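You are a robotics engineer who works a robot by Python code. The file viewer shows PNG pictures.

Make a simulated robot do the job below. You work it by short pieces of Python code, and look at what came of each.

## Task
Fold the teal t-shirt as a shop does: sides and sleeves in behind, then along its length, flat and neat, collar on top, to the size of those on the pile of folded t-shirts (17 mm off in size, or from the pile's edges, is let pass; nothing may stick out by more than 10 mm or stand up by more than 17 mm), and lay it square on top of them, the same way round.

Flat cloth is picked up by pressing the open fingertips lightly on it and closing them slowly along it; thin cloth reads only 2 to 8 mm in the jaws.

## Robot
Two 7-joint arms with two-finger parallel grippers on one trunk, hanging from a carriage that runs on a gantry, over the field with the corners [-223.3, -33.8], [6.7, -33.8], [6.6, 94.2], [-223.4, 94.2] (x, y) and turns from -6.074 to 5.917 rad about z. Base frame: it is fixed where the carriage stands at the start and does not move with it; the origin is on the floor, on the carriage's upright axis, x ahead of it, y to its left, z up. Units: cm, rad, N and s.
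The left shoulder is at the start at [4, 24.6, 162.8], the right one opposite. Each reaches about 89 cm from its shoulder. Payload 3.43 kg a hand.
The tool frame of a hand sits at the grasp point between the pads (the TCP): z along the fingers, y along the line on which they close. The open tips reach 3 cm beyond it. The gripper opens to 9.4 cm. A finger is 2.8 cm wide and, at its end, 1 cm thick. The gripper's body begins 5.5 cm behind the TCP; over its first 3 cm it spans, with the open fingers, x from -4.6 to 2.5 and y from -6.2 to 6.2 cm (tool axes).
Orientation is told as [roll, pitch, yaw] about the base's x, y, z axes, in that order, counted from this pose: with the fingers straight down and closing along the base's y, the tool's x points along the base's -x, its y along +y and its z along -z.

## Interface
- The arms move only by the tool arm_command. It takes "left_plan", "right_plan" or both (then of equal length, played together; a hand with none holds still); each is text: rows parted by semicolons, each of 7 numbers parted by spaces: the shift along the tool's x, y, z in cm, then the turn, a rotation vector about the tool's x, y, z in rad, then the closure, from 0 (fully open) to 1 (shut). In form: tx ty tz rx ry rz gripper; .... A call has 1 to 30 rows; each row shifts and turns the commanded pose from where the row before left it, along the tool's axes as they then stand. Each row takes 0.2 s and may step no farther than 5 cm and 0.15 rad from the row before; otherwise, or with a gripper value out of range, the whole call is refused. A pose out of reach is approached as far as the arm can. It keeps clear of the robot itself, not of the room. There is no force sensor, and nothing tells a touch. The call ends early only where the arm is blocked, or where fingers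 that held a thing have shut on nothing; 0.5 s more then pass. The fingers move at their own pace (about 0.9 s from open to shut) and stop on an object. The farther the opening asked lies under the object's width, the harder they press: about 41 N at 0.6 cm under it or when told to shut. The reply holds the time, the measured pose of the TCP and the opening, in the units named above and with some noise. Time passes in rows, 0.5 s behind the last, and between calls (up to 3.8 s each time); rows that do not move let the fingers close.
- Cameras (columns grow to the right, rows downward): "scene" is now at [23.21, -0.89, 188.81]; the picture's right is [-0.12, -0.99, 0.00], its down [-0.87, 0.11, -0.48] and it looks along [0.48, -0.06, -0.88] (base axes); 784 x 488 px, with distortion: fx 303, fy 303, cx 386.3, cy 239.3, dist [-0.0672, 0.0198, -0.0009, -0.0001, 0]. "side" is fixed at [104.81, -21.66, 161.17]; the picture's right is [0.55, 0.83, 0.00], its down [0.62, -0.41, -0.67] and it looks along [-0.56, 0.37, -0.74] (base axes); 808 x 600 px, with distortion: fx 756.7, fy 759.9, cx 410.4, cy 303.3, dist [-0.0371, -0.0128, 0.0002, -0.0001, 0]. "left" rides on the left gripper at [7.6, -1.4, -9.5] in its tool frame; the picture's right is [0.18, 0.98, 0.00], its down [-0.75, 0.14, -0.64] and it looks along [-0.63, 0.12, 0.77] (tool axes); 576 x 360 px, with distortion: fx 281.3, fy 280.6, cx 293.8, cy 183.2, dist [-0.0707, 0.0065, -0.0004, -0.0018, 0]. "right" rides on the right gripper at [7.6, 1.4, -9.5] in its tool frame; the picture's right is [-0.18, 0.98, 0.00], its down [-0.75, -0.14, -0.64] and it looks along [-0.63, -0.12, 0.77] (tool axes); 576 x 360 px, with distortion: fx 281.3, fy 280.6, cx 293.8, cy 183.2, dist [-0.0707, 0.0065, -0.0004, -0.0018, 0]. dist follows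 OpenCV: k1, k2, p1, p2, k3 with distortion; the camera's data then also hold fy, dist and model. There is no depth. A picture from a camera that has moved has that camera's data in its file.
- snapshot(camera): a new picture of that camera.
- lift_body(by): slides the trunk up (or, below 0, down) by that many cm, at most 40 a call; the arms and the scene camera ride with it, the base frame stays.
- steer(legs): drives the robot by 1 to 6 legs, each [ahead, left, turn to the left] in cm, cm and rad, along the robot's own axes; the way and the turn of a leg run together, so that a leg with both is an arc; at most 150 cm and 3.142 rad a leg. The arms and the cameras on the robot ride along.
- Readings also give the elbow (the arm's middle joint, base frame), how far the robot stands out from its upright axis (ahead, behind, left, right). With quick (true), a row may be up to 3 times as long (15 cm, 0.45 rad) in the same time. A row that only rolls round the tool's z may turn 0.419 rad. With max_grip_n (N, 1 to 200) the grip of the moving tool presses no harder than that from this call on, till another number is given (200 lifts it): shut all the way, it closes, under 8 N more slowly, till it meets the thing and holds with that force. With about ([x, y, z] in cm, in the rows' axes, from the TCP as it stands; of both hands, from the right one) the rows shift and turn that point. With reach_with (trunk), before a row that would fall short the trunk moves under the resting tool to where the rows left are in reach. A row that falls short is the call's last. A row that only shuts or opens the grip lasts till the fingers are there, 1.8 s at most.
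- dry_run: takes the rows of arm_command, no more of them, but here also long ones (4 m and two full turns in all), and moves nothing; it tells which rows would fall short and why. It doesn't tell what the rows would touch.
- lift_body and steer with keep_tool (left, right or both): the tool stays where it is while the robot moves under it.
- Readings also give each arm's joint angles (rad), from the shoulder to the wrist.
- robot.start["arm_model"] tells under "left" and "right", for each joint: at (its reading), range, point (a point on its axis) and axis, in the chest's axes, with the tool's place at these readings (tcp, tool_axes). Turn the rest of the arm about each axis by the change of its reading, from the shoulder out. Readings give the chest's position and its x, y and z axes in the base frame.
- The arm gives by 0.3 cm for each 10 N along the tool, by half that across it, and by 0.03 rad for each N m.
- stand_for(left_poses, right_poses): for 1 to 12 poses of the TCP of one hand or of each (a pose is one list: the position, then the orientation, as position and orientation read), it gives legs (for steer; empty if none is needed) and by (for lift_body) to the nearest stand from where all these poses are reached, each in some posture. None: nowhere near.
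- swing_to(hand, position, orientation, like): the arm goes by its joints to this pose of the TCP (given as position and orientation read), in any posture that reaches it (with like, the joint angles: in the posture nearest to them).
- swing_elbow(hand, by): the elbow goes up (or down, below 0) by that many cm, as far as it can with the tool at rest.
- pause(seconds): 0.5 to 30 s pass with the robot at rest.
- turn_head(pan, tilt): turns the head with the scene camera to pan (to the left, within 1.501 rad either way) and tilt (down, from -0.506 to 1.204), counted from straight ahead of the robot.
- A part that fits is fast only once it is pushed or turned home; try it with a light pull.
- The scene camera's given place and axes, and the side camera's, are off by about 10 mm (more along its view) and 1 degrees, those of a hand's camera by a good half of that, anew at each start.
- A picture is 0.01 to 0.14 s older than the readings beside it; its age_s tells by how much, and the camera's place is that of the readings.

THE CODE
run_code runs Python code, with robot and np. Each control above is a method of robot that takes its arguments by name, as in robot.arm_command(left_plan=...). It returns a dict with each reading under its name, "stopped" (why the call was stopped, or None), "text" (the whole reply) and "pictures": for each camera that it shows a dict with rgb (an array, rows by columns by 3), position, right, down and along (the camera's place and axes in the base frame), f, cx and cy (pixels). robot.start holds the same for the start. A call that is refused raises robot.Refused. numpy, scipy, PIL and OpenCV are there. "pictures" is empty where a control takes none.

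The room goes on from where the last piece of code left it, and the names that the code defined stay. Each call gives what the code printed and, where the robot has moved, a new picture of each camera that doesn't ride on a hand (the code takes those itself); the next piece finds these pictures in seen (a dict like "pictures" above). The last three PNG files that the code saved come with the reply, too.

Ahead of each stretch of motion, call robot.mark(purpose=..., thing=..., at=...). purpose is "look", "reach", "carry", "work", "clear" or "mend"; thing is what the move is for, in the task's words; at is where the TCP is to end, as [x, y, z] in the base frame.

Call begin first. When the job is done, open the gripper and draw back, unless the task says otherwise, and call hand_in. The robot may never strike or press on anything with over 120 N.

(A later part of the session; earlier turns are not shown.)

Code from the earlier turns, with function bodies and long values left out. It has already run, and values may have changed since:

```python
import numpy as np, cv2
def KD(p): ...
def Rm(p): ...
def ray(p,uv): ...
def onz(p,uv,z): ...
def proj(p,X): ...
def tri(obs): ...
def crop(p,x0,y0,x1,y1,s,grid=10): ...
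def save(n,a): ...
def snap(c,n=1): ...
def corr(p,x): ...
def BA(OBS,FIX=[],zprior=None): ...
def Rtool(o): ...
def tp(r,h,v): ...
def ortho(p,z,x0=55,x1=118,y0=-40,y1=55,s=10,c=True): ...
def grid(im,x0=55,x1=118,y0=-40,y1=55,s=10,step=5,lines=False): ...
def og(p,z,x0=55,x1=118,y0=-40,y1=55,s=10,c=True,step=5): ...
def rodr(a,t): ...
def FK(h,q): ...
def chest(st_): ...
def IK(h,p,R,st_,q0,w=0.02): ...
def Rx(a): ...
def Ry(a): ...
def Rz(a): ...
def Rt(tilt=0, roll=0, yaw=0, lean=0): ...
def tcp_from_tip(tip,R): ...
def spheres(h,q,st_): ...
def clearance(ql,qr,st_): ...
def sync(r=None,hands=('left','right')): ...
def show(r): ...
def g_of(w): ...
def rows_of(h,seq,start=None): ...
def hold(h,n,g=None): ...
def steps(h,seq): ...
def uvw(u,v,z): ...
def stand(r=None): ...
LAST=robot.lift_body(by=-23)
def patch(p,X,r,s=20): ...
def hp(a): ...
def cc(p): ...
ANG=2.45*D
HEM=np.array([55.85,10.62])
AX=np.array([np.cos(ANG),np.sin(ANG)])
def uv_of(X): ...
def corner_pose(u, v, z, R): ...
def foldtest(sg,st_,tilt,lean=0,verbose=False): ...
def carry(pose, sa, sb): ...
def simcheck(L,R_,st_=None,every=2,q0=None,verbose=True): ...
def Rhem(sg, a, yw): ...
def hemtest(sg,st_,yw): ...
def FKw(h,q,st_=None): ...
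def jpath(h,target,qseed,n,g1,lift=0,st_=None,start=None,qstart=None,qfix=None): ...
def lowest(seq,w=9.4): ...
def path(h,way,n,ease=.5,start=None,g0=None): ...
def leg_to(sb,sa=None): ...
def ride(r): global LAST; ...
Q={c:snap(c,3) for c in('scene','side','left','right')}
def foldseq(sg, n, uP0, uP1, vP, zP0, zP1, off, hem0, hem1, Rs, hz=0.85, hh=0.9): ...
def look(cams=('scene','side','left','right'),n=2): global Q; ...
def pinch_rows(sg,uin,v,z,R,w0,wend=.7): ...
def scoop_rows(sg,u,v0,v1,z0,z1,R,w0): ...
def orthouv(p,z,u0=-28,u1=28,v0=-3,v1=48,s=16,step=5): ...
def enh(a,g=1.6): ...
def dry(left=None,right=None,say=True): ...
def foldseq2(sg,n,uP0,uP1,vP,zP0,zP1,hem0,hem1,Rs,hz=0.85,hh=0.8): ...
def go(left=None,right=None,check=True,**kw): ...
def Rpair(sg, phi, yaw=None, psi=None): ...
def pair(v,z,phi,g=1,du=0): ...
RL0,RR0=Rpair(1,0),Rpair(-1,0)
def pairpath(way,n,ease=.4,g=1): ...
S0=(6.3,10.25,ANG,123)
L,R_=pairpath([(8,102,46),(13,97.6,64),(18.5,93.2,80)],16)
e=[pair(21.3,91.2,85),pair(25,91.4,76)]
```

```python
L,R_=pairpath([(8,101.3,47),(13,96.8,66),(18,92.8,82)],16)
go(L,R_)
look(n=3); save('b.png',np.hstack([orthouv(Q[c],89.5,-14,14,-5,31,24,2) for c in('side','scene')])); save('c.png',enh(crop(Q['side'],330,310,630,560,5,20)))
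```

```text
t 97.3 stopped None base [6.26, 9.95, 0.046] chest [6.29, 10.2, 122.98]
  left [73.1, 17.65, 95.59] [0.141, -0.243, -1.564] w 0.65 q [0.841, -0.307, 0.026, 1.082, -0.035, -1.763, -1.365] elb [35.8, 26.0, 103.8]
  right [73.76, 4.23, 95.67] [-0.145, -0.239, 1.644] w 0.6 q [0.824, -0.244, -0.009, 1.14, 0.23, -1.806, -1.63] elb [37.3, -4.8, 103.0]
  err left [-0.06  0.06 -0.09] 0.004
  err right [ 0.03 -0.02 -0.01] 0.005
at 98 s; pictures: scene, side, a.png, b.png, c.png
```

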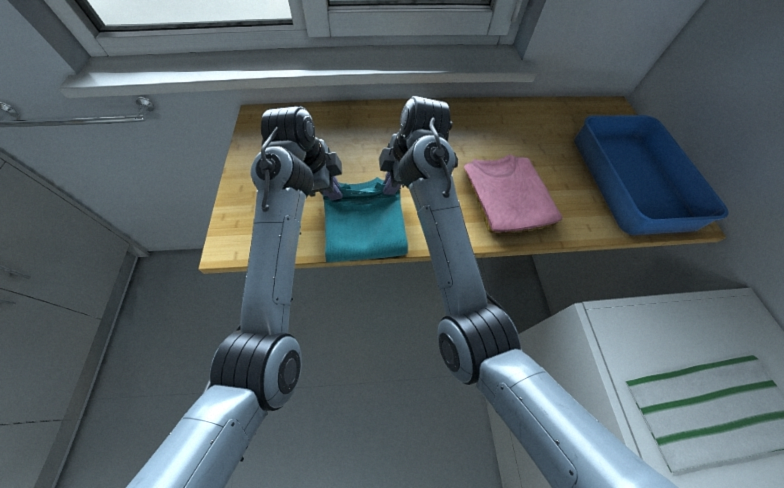

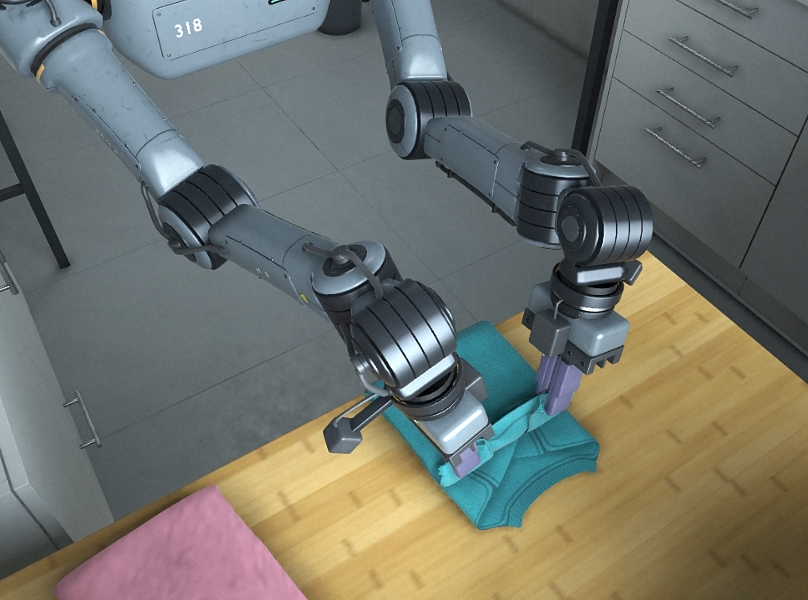

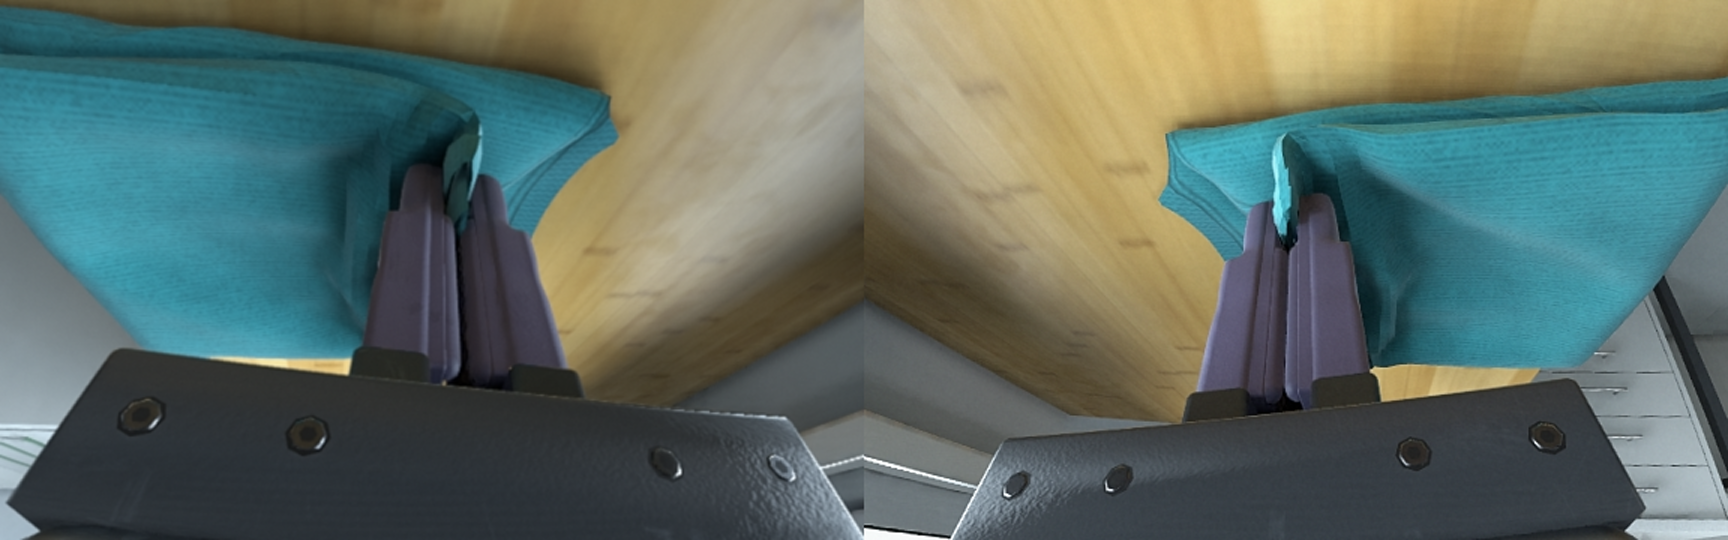

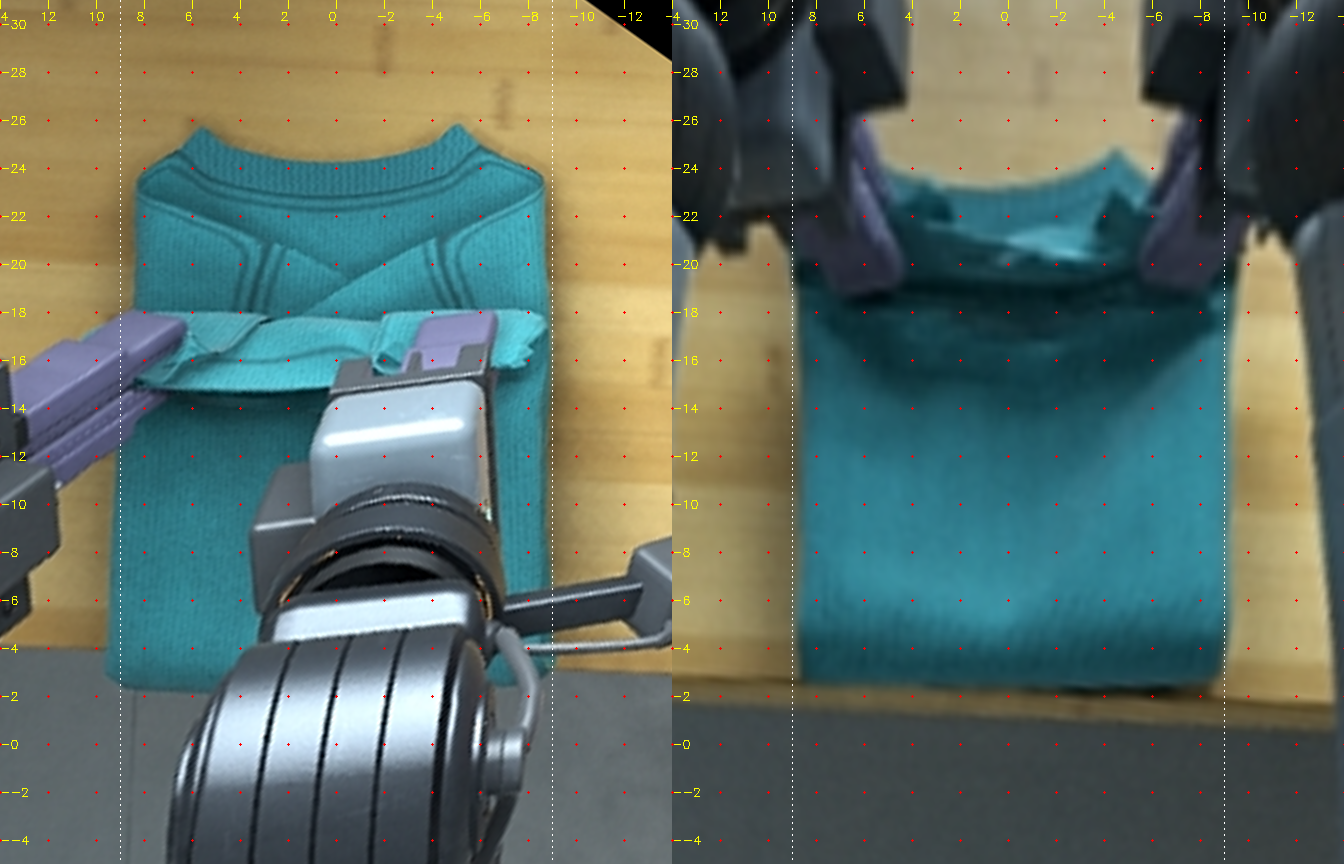

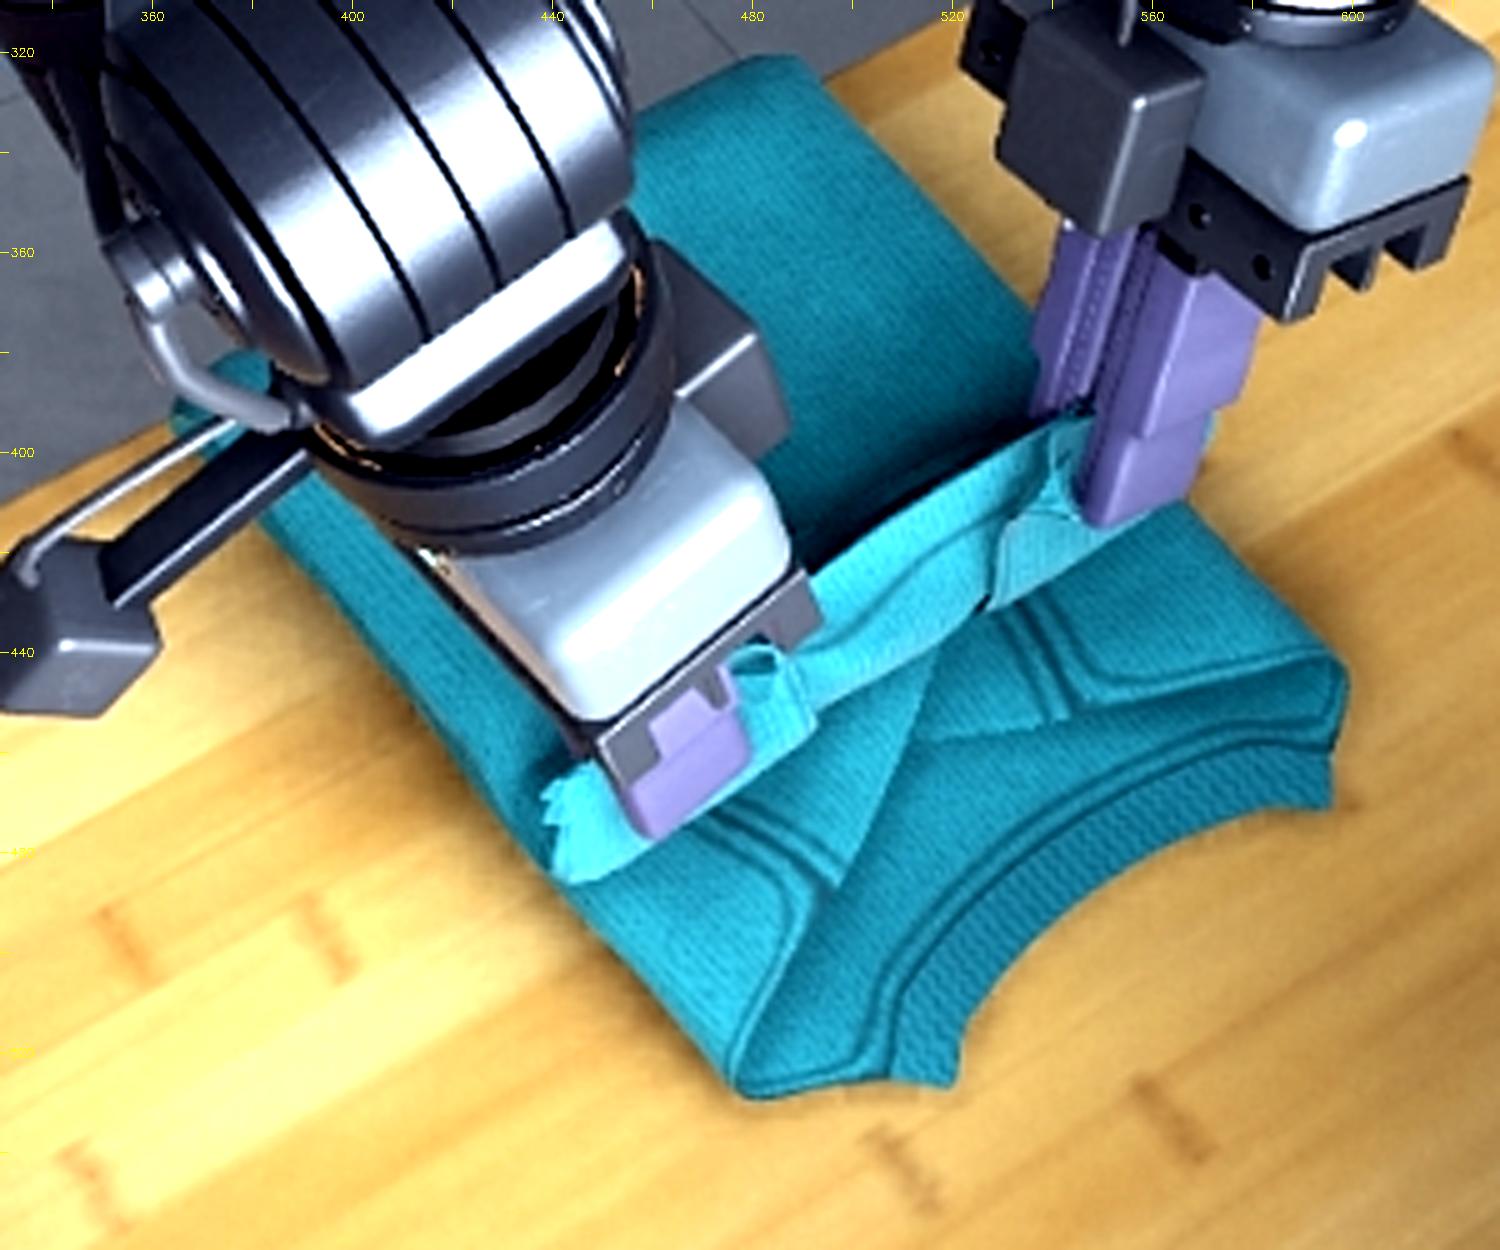

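```python
UH={1:5.65,-1:-6.25}
L,R_=pairpath([(21.2,91.2,86)],6)
go(L,R_)
look(n=3); save('b.png',np.hstack([orthouv(Q[c],89.5,-14,14,-5,31,24,2) for c in('side','scene')]))
e=[pair(22.2,91.2,84),pair(25.5,91.2,75),pair(26,95,72)]; dry([k[0] for k in e],[k[1] for k in e])
```

```text
t 99.4 stopped None base [6.26, 9.95, 0.046] chest [6.27, 10.19, 122.98]
  left [76.48, 17.95, 94.03] [0.077, -0.244, -1.55] w 0.65 q [1.033, -0.281, 0.101, 0.712, -0.03, -1.639, -1.377] elb [39.2, 27.2, 109.0]
  right [77.06, 4.55, 94.11] [-0.073, -0.243, 1.63] w 0.49 q [1.004, -0.246, 0.089, 0.787, 0.199, -1.691, -1.623] elb [40.5, -4.9, 107.9]
  err left [-0.08  0.06 -0.07] 0.006
  err right [-0.07  0.    0.01] 0.002
every row is in reach
at 100 s; pictures: scene, side, a.png, b.png
```

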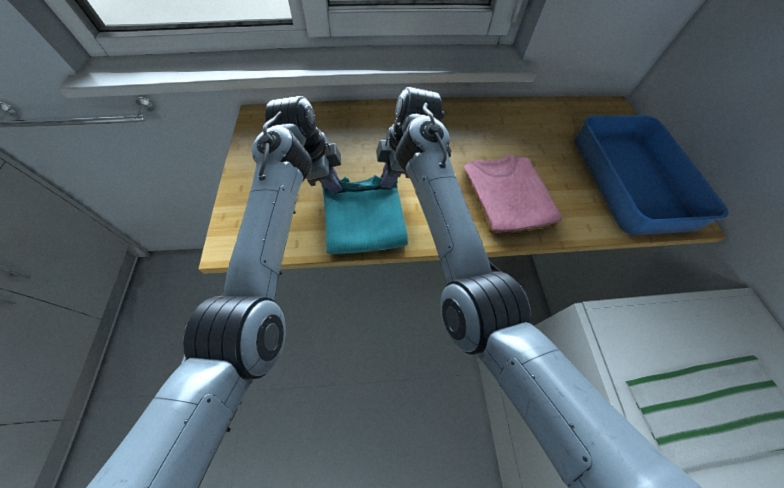

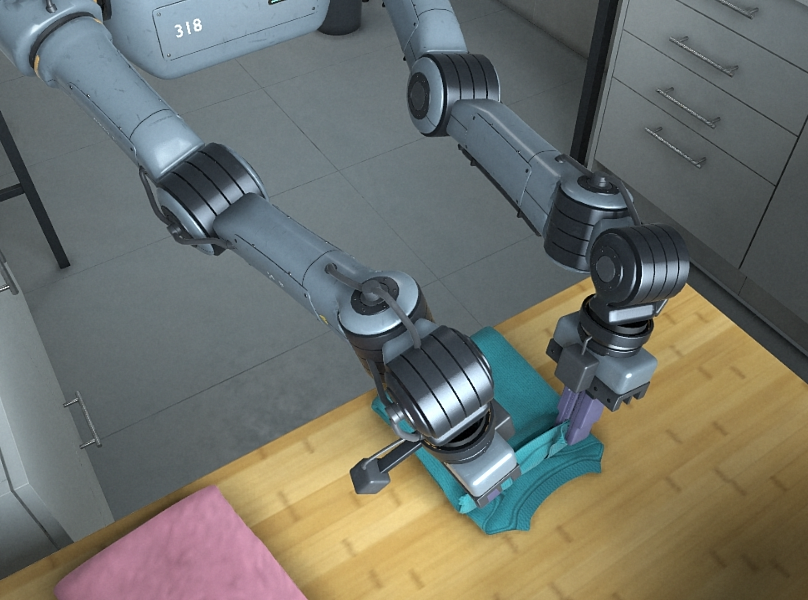

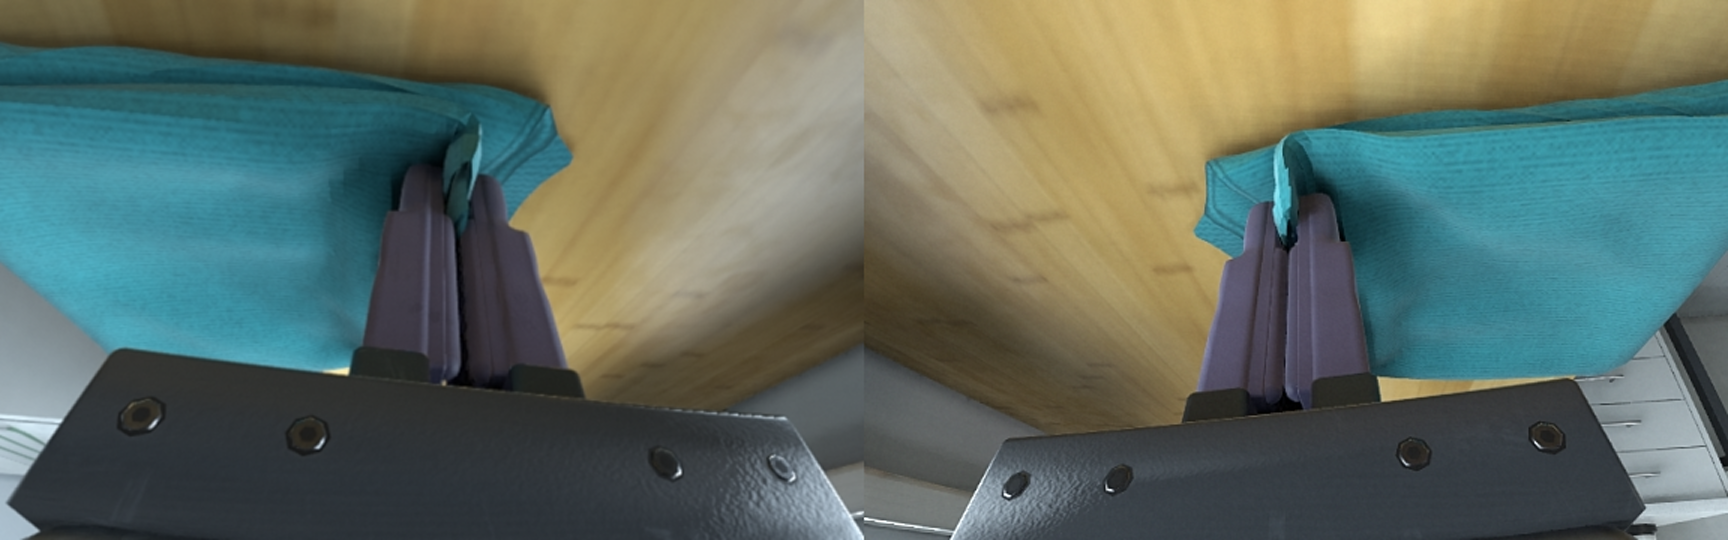

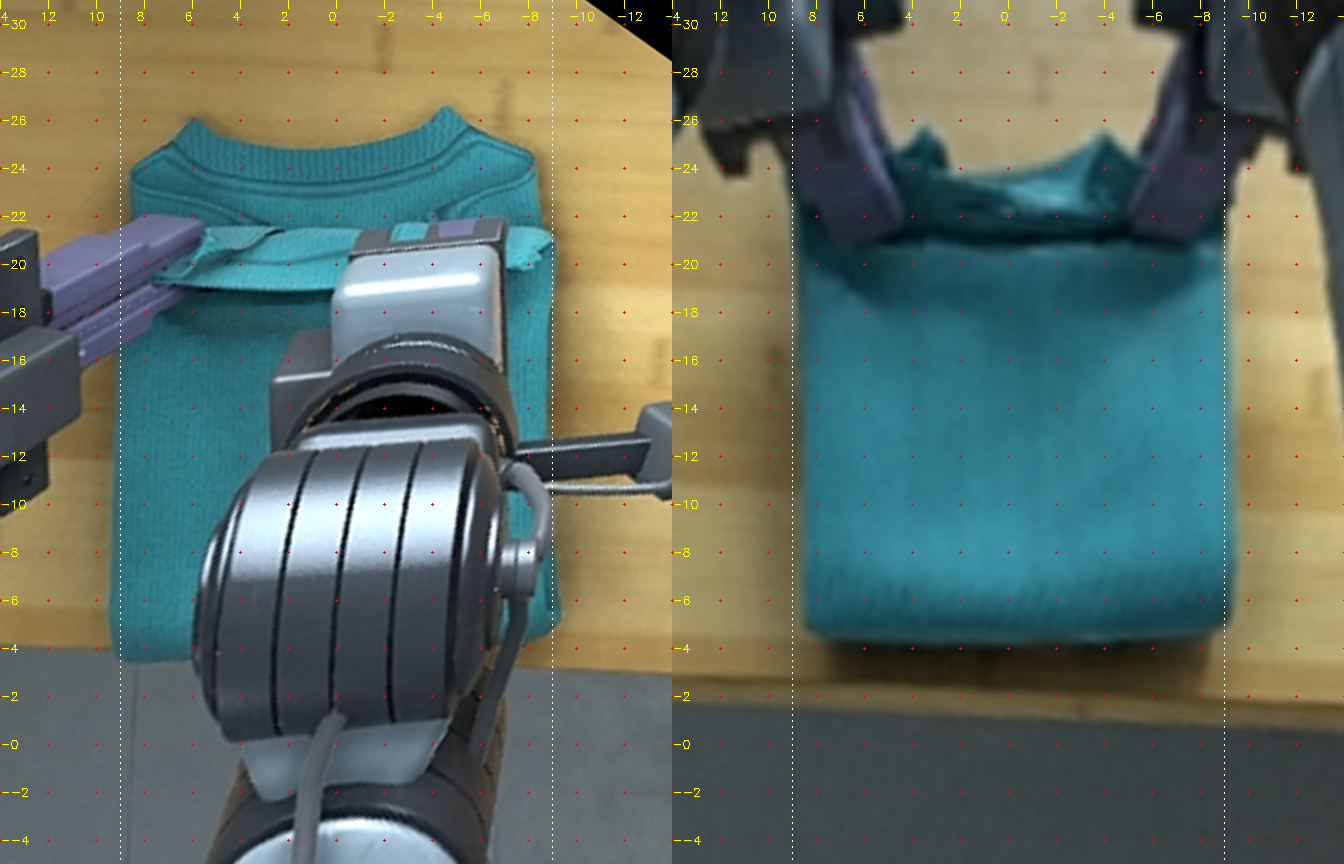

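```python
for n,(c,l,s_) in dict(hemR=('right',(281,90),(462,512)),shR=('right',(229,105),(488,533)),tipR=('right',(221,156),(528,530)),shL=('left',(365,69),(604,447)),tipL=('left',(381,105),(602,472))).items():
    X,e=tri([(cc(Q[c]),l),(cc(Q['side']),s_)]); print(n,uv_of(X).round(2),X[2].round(2),np.round(e,1).tolist())
for z in(90,90.5,91,91.5): print(z,uv_of(onz(cc(Q['left']),[(315,77),(250,58),(150,57),(20,57)],z)).round(1).tolist(),uv_of(onz(cc(Q['right']),[(281,90),(340,88),(450,82),(560,77)],z)).round(1).tolist())
for z in(89,89.4): print(z,uv_of(onz(cc(Q['left']),[(320,57),(250,50),(150,36),(20,30)],z)).round(1).tolist(),uv_of(onz(cc(Q['right']),[(260,99),(340,77),(450,68),(560,55)],z)).round(1).tolist())
save('a.png',np.vstack([enh(crop(Q['left'],0,10,400,140,4,20)),enh(crop(Q['right'],176,40,576,170,4,20))]))
```

```text
hemR [-8.78 21.15] 89.42 [[-0.3, -0.4], [0.1, -0.2]]
shR [-7.83 24.25] 88.76 [[-0.0, -0.0], [0.0, -0.0]]
tipR [-4.22 26.27] 88.86 [[-1.7, -1.9], [0.4, -1.6]]
shL [ 8.67 23.84] 88.98 [[2.9, -0.9], [-1.2, -0.4]]
tipL [ 6.51 25.75] 88.55 [[3.5, -1.0], [-1.7, -0.5]]
90 [[8.4, 21.3], [8.9, 18.5], [8.4, 14.5], [7.9, 9.1]] [[-9.2, 21.0], [-8.8, 18.4], [-8.5, 13.4], [-8.1, 8.4]]
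90.5 [[8.8, 21.2], [9.2, 18.5], [8.7, 14.7], [8.2, 9.5]] [[-9.5, 20.9], [-9.2, 18.4], [-8.8, 13.7], [-8.5, 8.9]]
91 [[9.1, 21.0], [9.5, 18.5], [9.1, 14.9], [8.6, 10.0]] [[-9.9, 20.8], [-9.6, 18.4], [-9.2, 13.9], [-8.9, 9.4]]
91.5 [[9.4, 20.9], [9.8, 18.5], [9.4, 15.1], [8.9, 10.4]] [[-10.2, 20.7], [-9.9, 18.4], [-9.6, 14.2], [-9.3, 9.8]]
89 [[8.9, 21.5], [8.7, 18.4], [8.8, 14.3], [8.5, 8.9]] [[-8.1, 22.4], [-8.7, 18.3], [-8.5, 13.1], [-8.6, 8.1]]
89.4 [[9.1, 21.4], [8.9, 18.4], [9.0, 14.4], [8.7, 9.2]] [[-8.4, 22.3], [-9.0, 18.3], [-8.8, 13.3], [-8.9, 8.5]]
at 100 s; pictures: a.png
```

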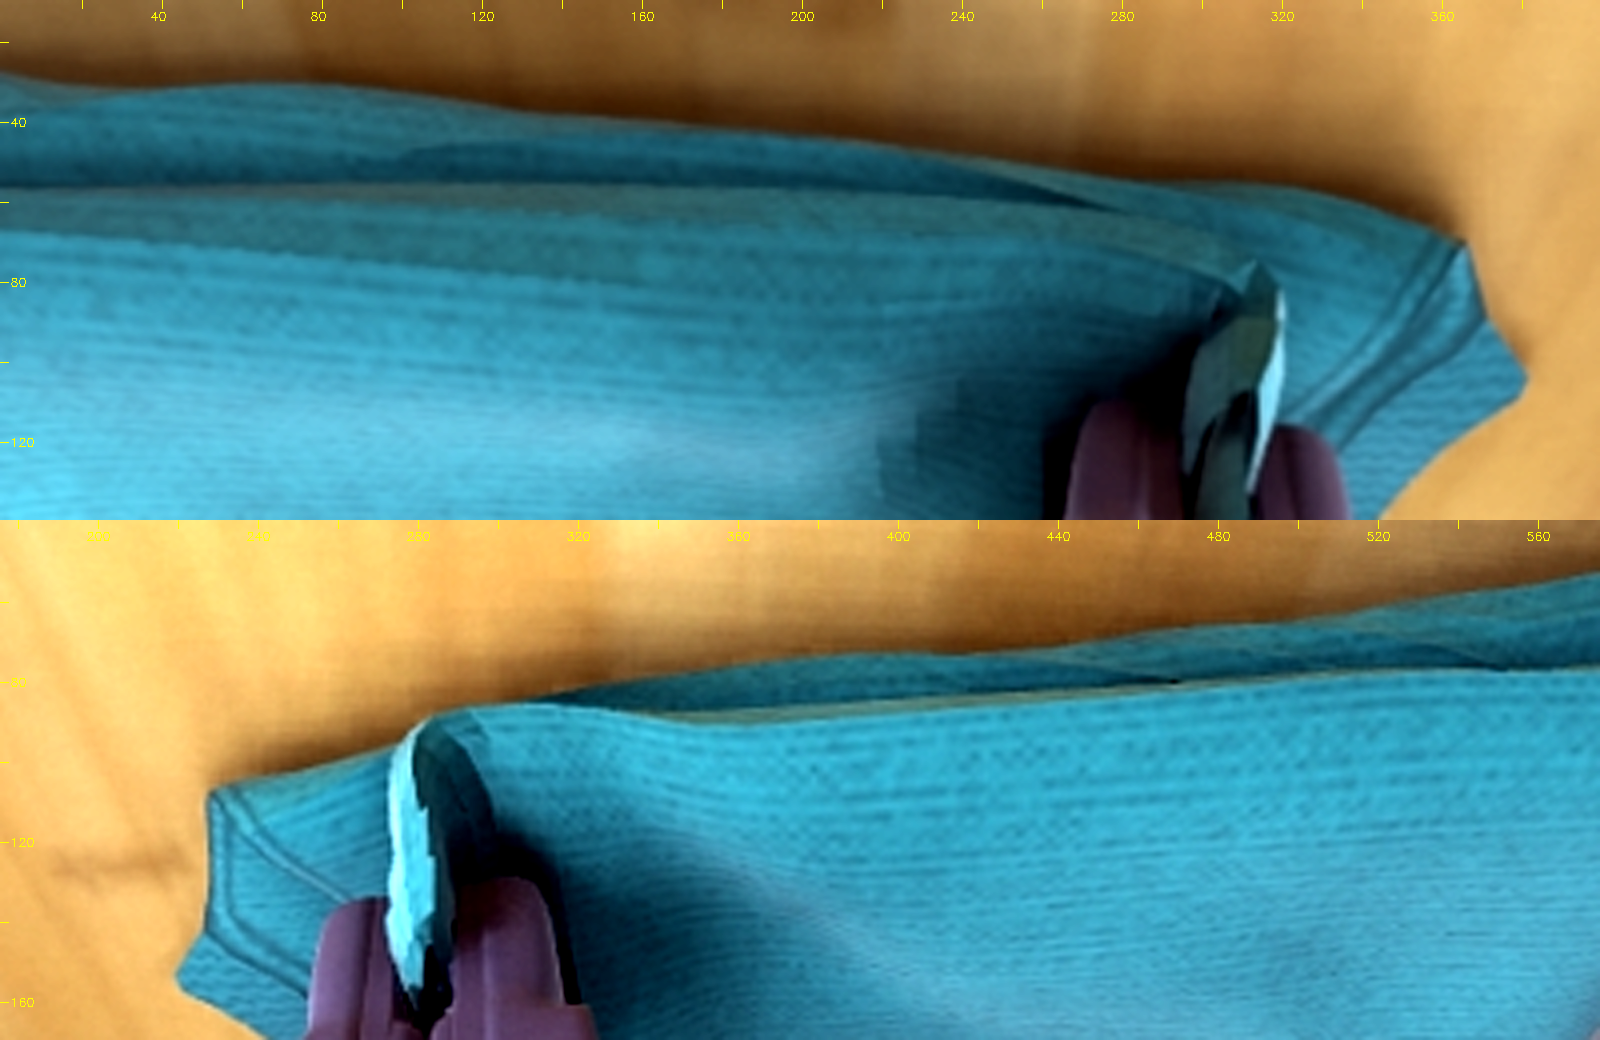

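```python
UH={1:5.95,-1:-5.95}
g2=g_of(2.6)
a1=pair(21.2,91.5,86); o=[pair(21.2,91.5,86,g2),pair(21.2,91.4,86,g2),pair(21.6,91.3,85,g2),pair(22.0,91.2,84,g2),pair(22.3,91.1,83,g2)]
e=[pair(24.5,91.0,78,g2),pair(26.3,91.3,73,g2),pair(26,95.5,72,g2)]
S={}
for i,h in enumerate(('left','right')):
    S[h]=path(h,[a1[i]],2)+[k[i] for k in o]+path(h,[k[i] for k in e],11,ease=.3,start=o[-1][i][:2],g0=g2)
robot.mark(purpose='clear',thing='teal t-shirt, hem',at=[float(x) for x in e[-1][0][0]])
print(steps('left',S['left']))
go(S['left'],S['right'])
look(n=3); save('b.png',np.hstack([orthouv(Q[c],89.5,-14,14,-5,31,24,2) for c in('side','scene')]))
```

```text
(np.float64(1.01), 0.035)
t 104.1 stopped None base [6.27, 9.95, 0.046] chest [6.28, 10.2, 122.98]
  left [80.61, 18.37, 98.19] [0.325, -0.229, -1.607] w 2.65 q [1.044, -0.265, 0.056, 0.782, -0.066, -1.489, -1.375] elb [39.4, 27.6, 109.2]
  right [81.18, 5.02, 98.22] [-0.323, -0.23, 1.691] w 2.6 q [1.018, -0.251, 0.086, 0.852, 0.148, -1.531, -1.623] elb [40.6, -4.7, 108.3]
  err left [-0.03  0.01 -0.08] 0.004
  err right [-0.03 -0.   -0.05] 0.002
at 105 s; pictures: scene, side, a.png, b.png
```

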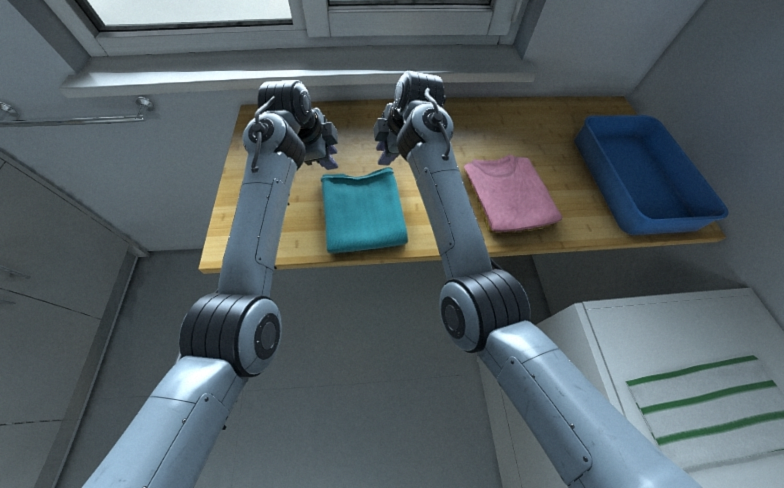

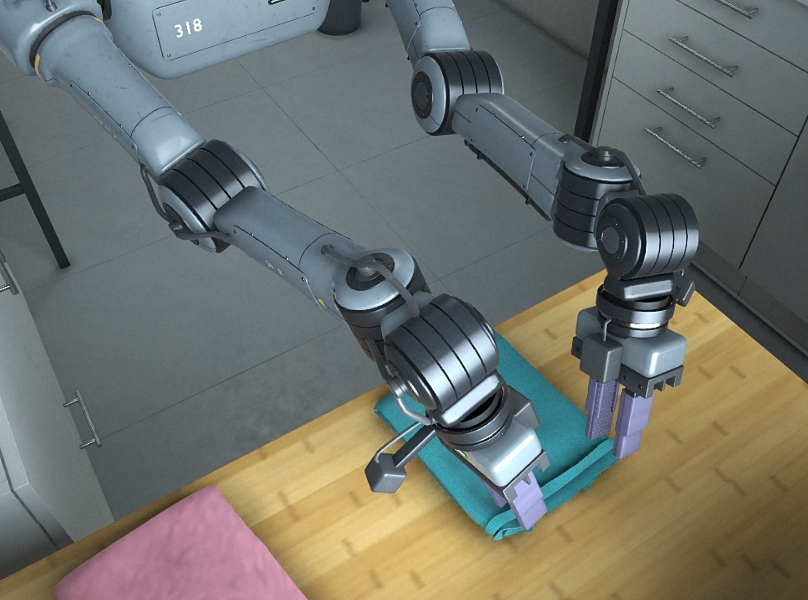

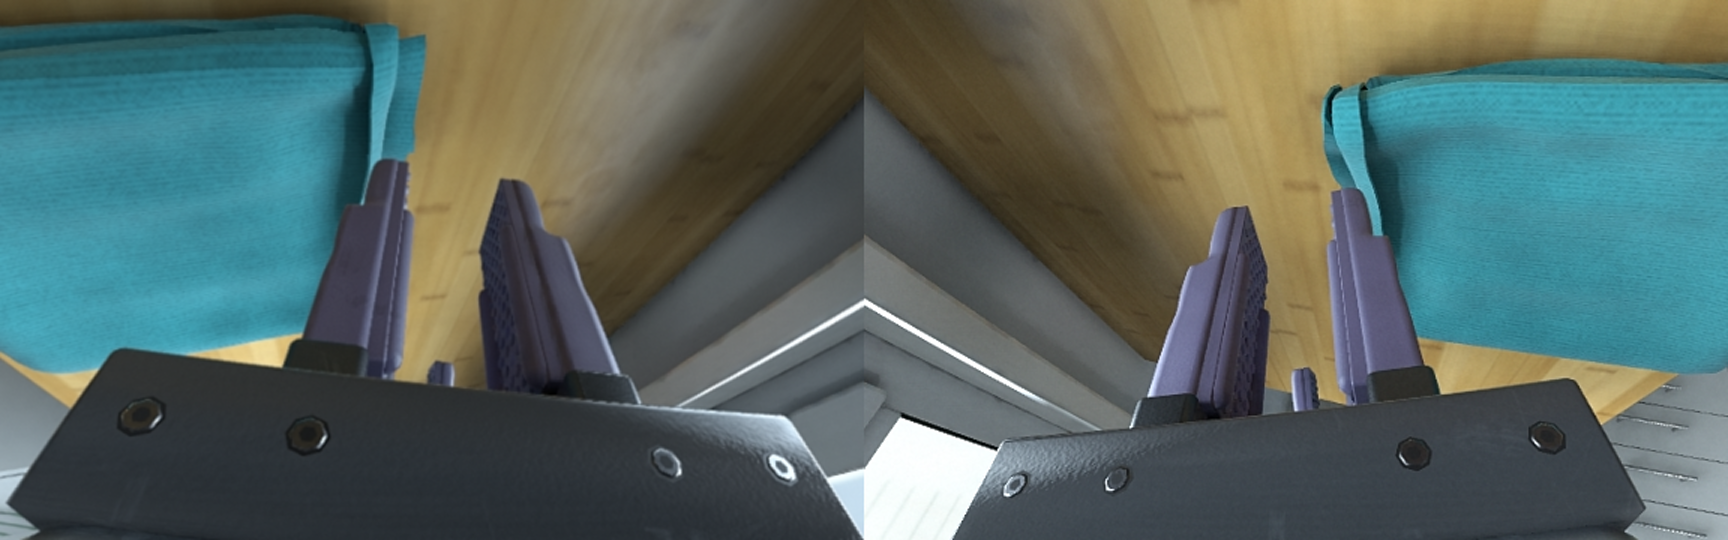

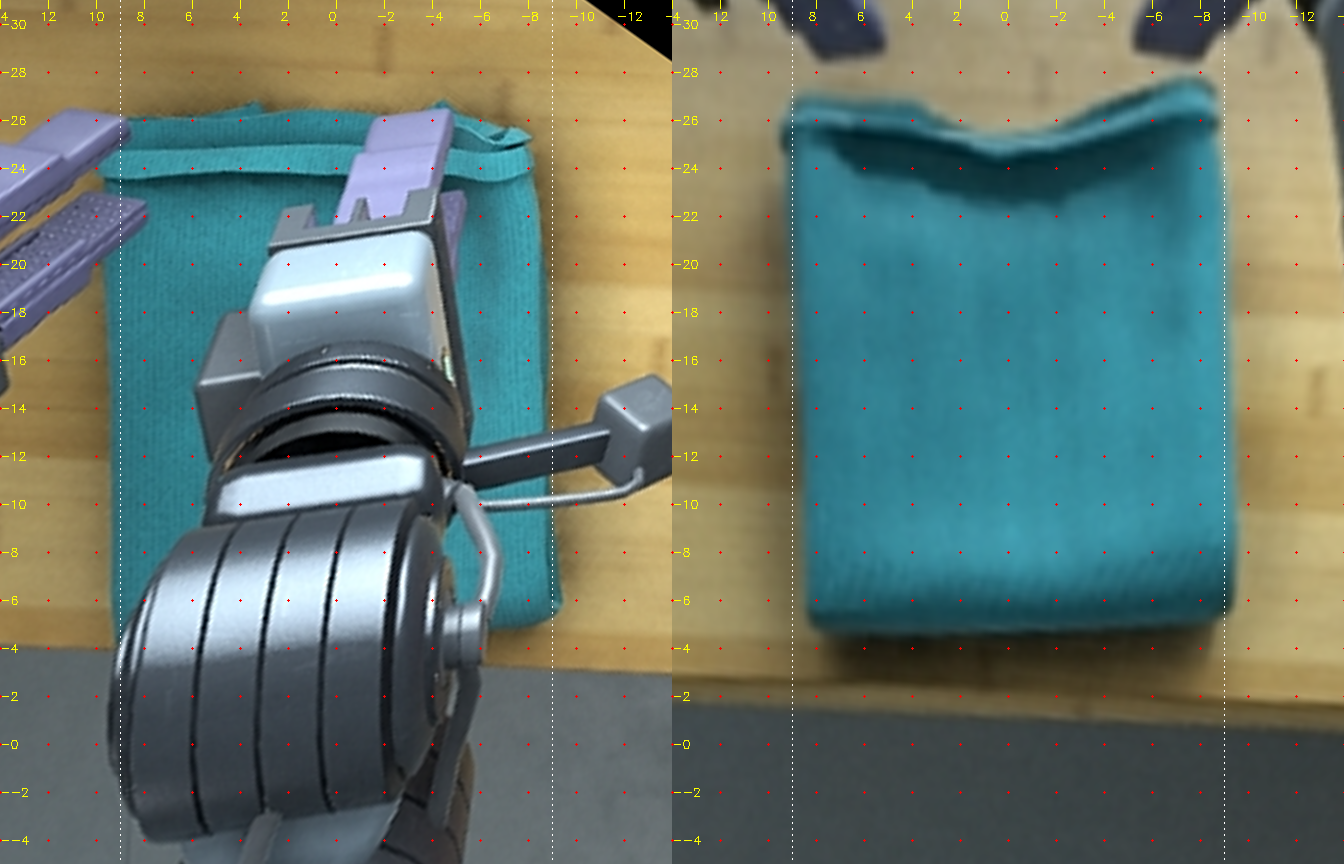

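```python
look(n=5)
save('a.png',np.vstack([enh(crop(Q['left'],100,0,320,150,6,20)),enh(crop(Q['right'],270,20,490,170,6,20))]))
save('b.png',enh(crop(Q['side'],460,420,640,560,8,20)))
save('c.png',enh(crop(Q['scene'],305,155,425,265,10,10)))
```

```text
at 105 s; pictures: a.png, b.png, c.png
```

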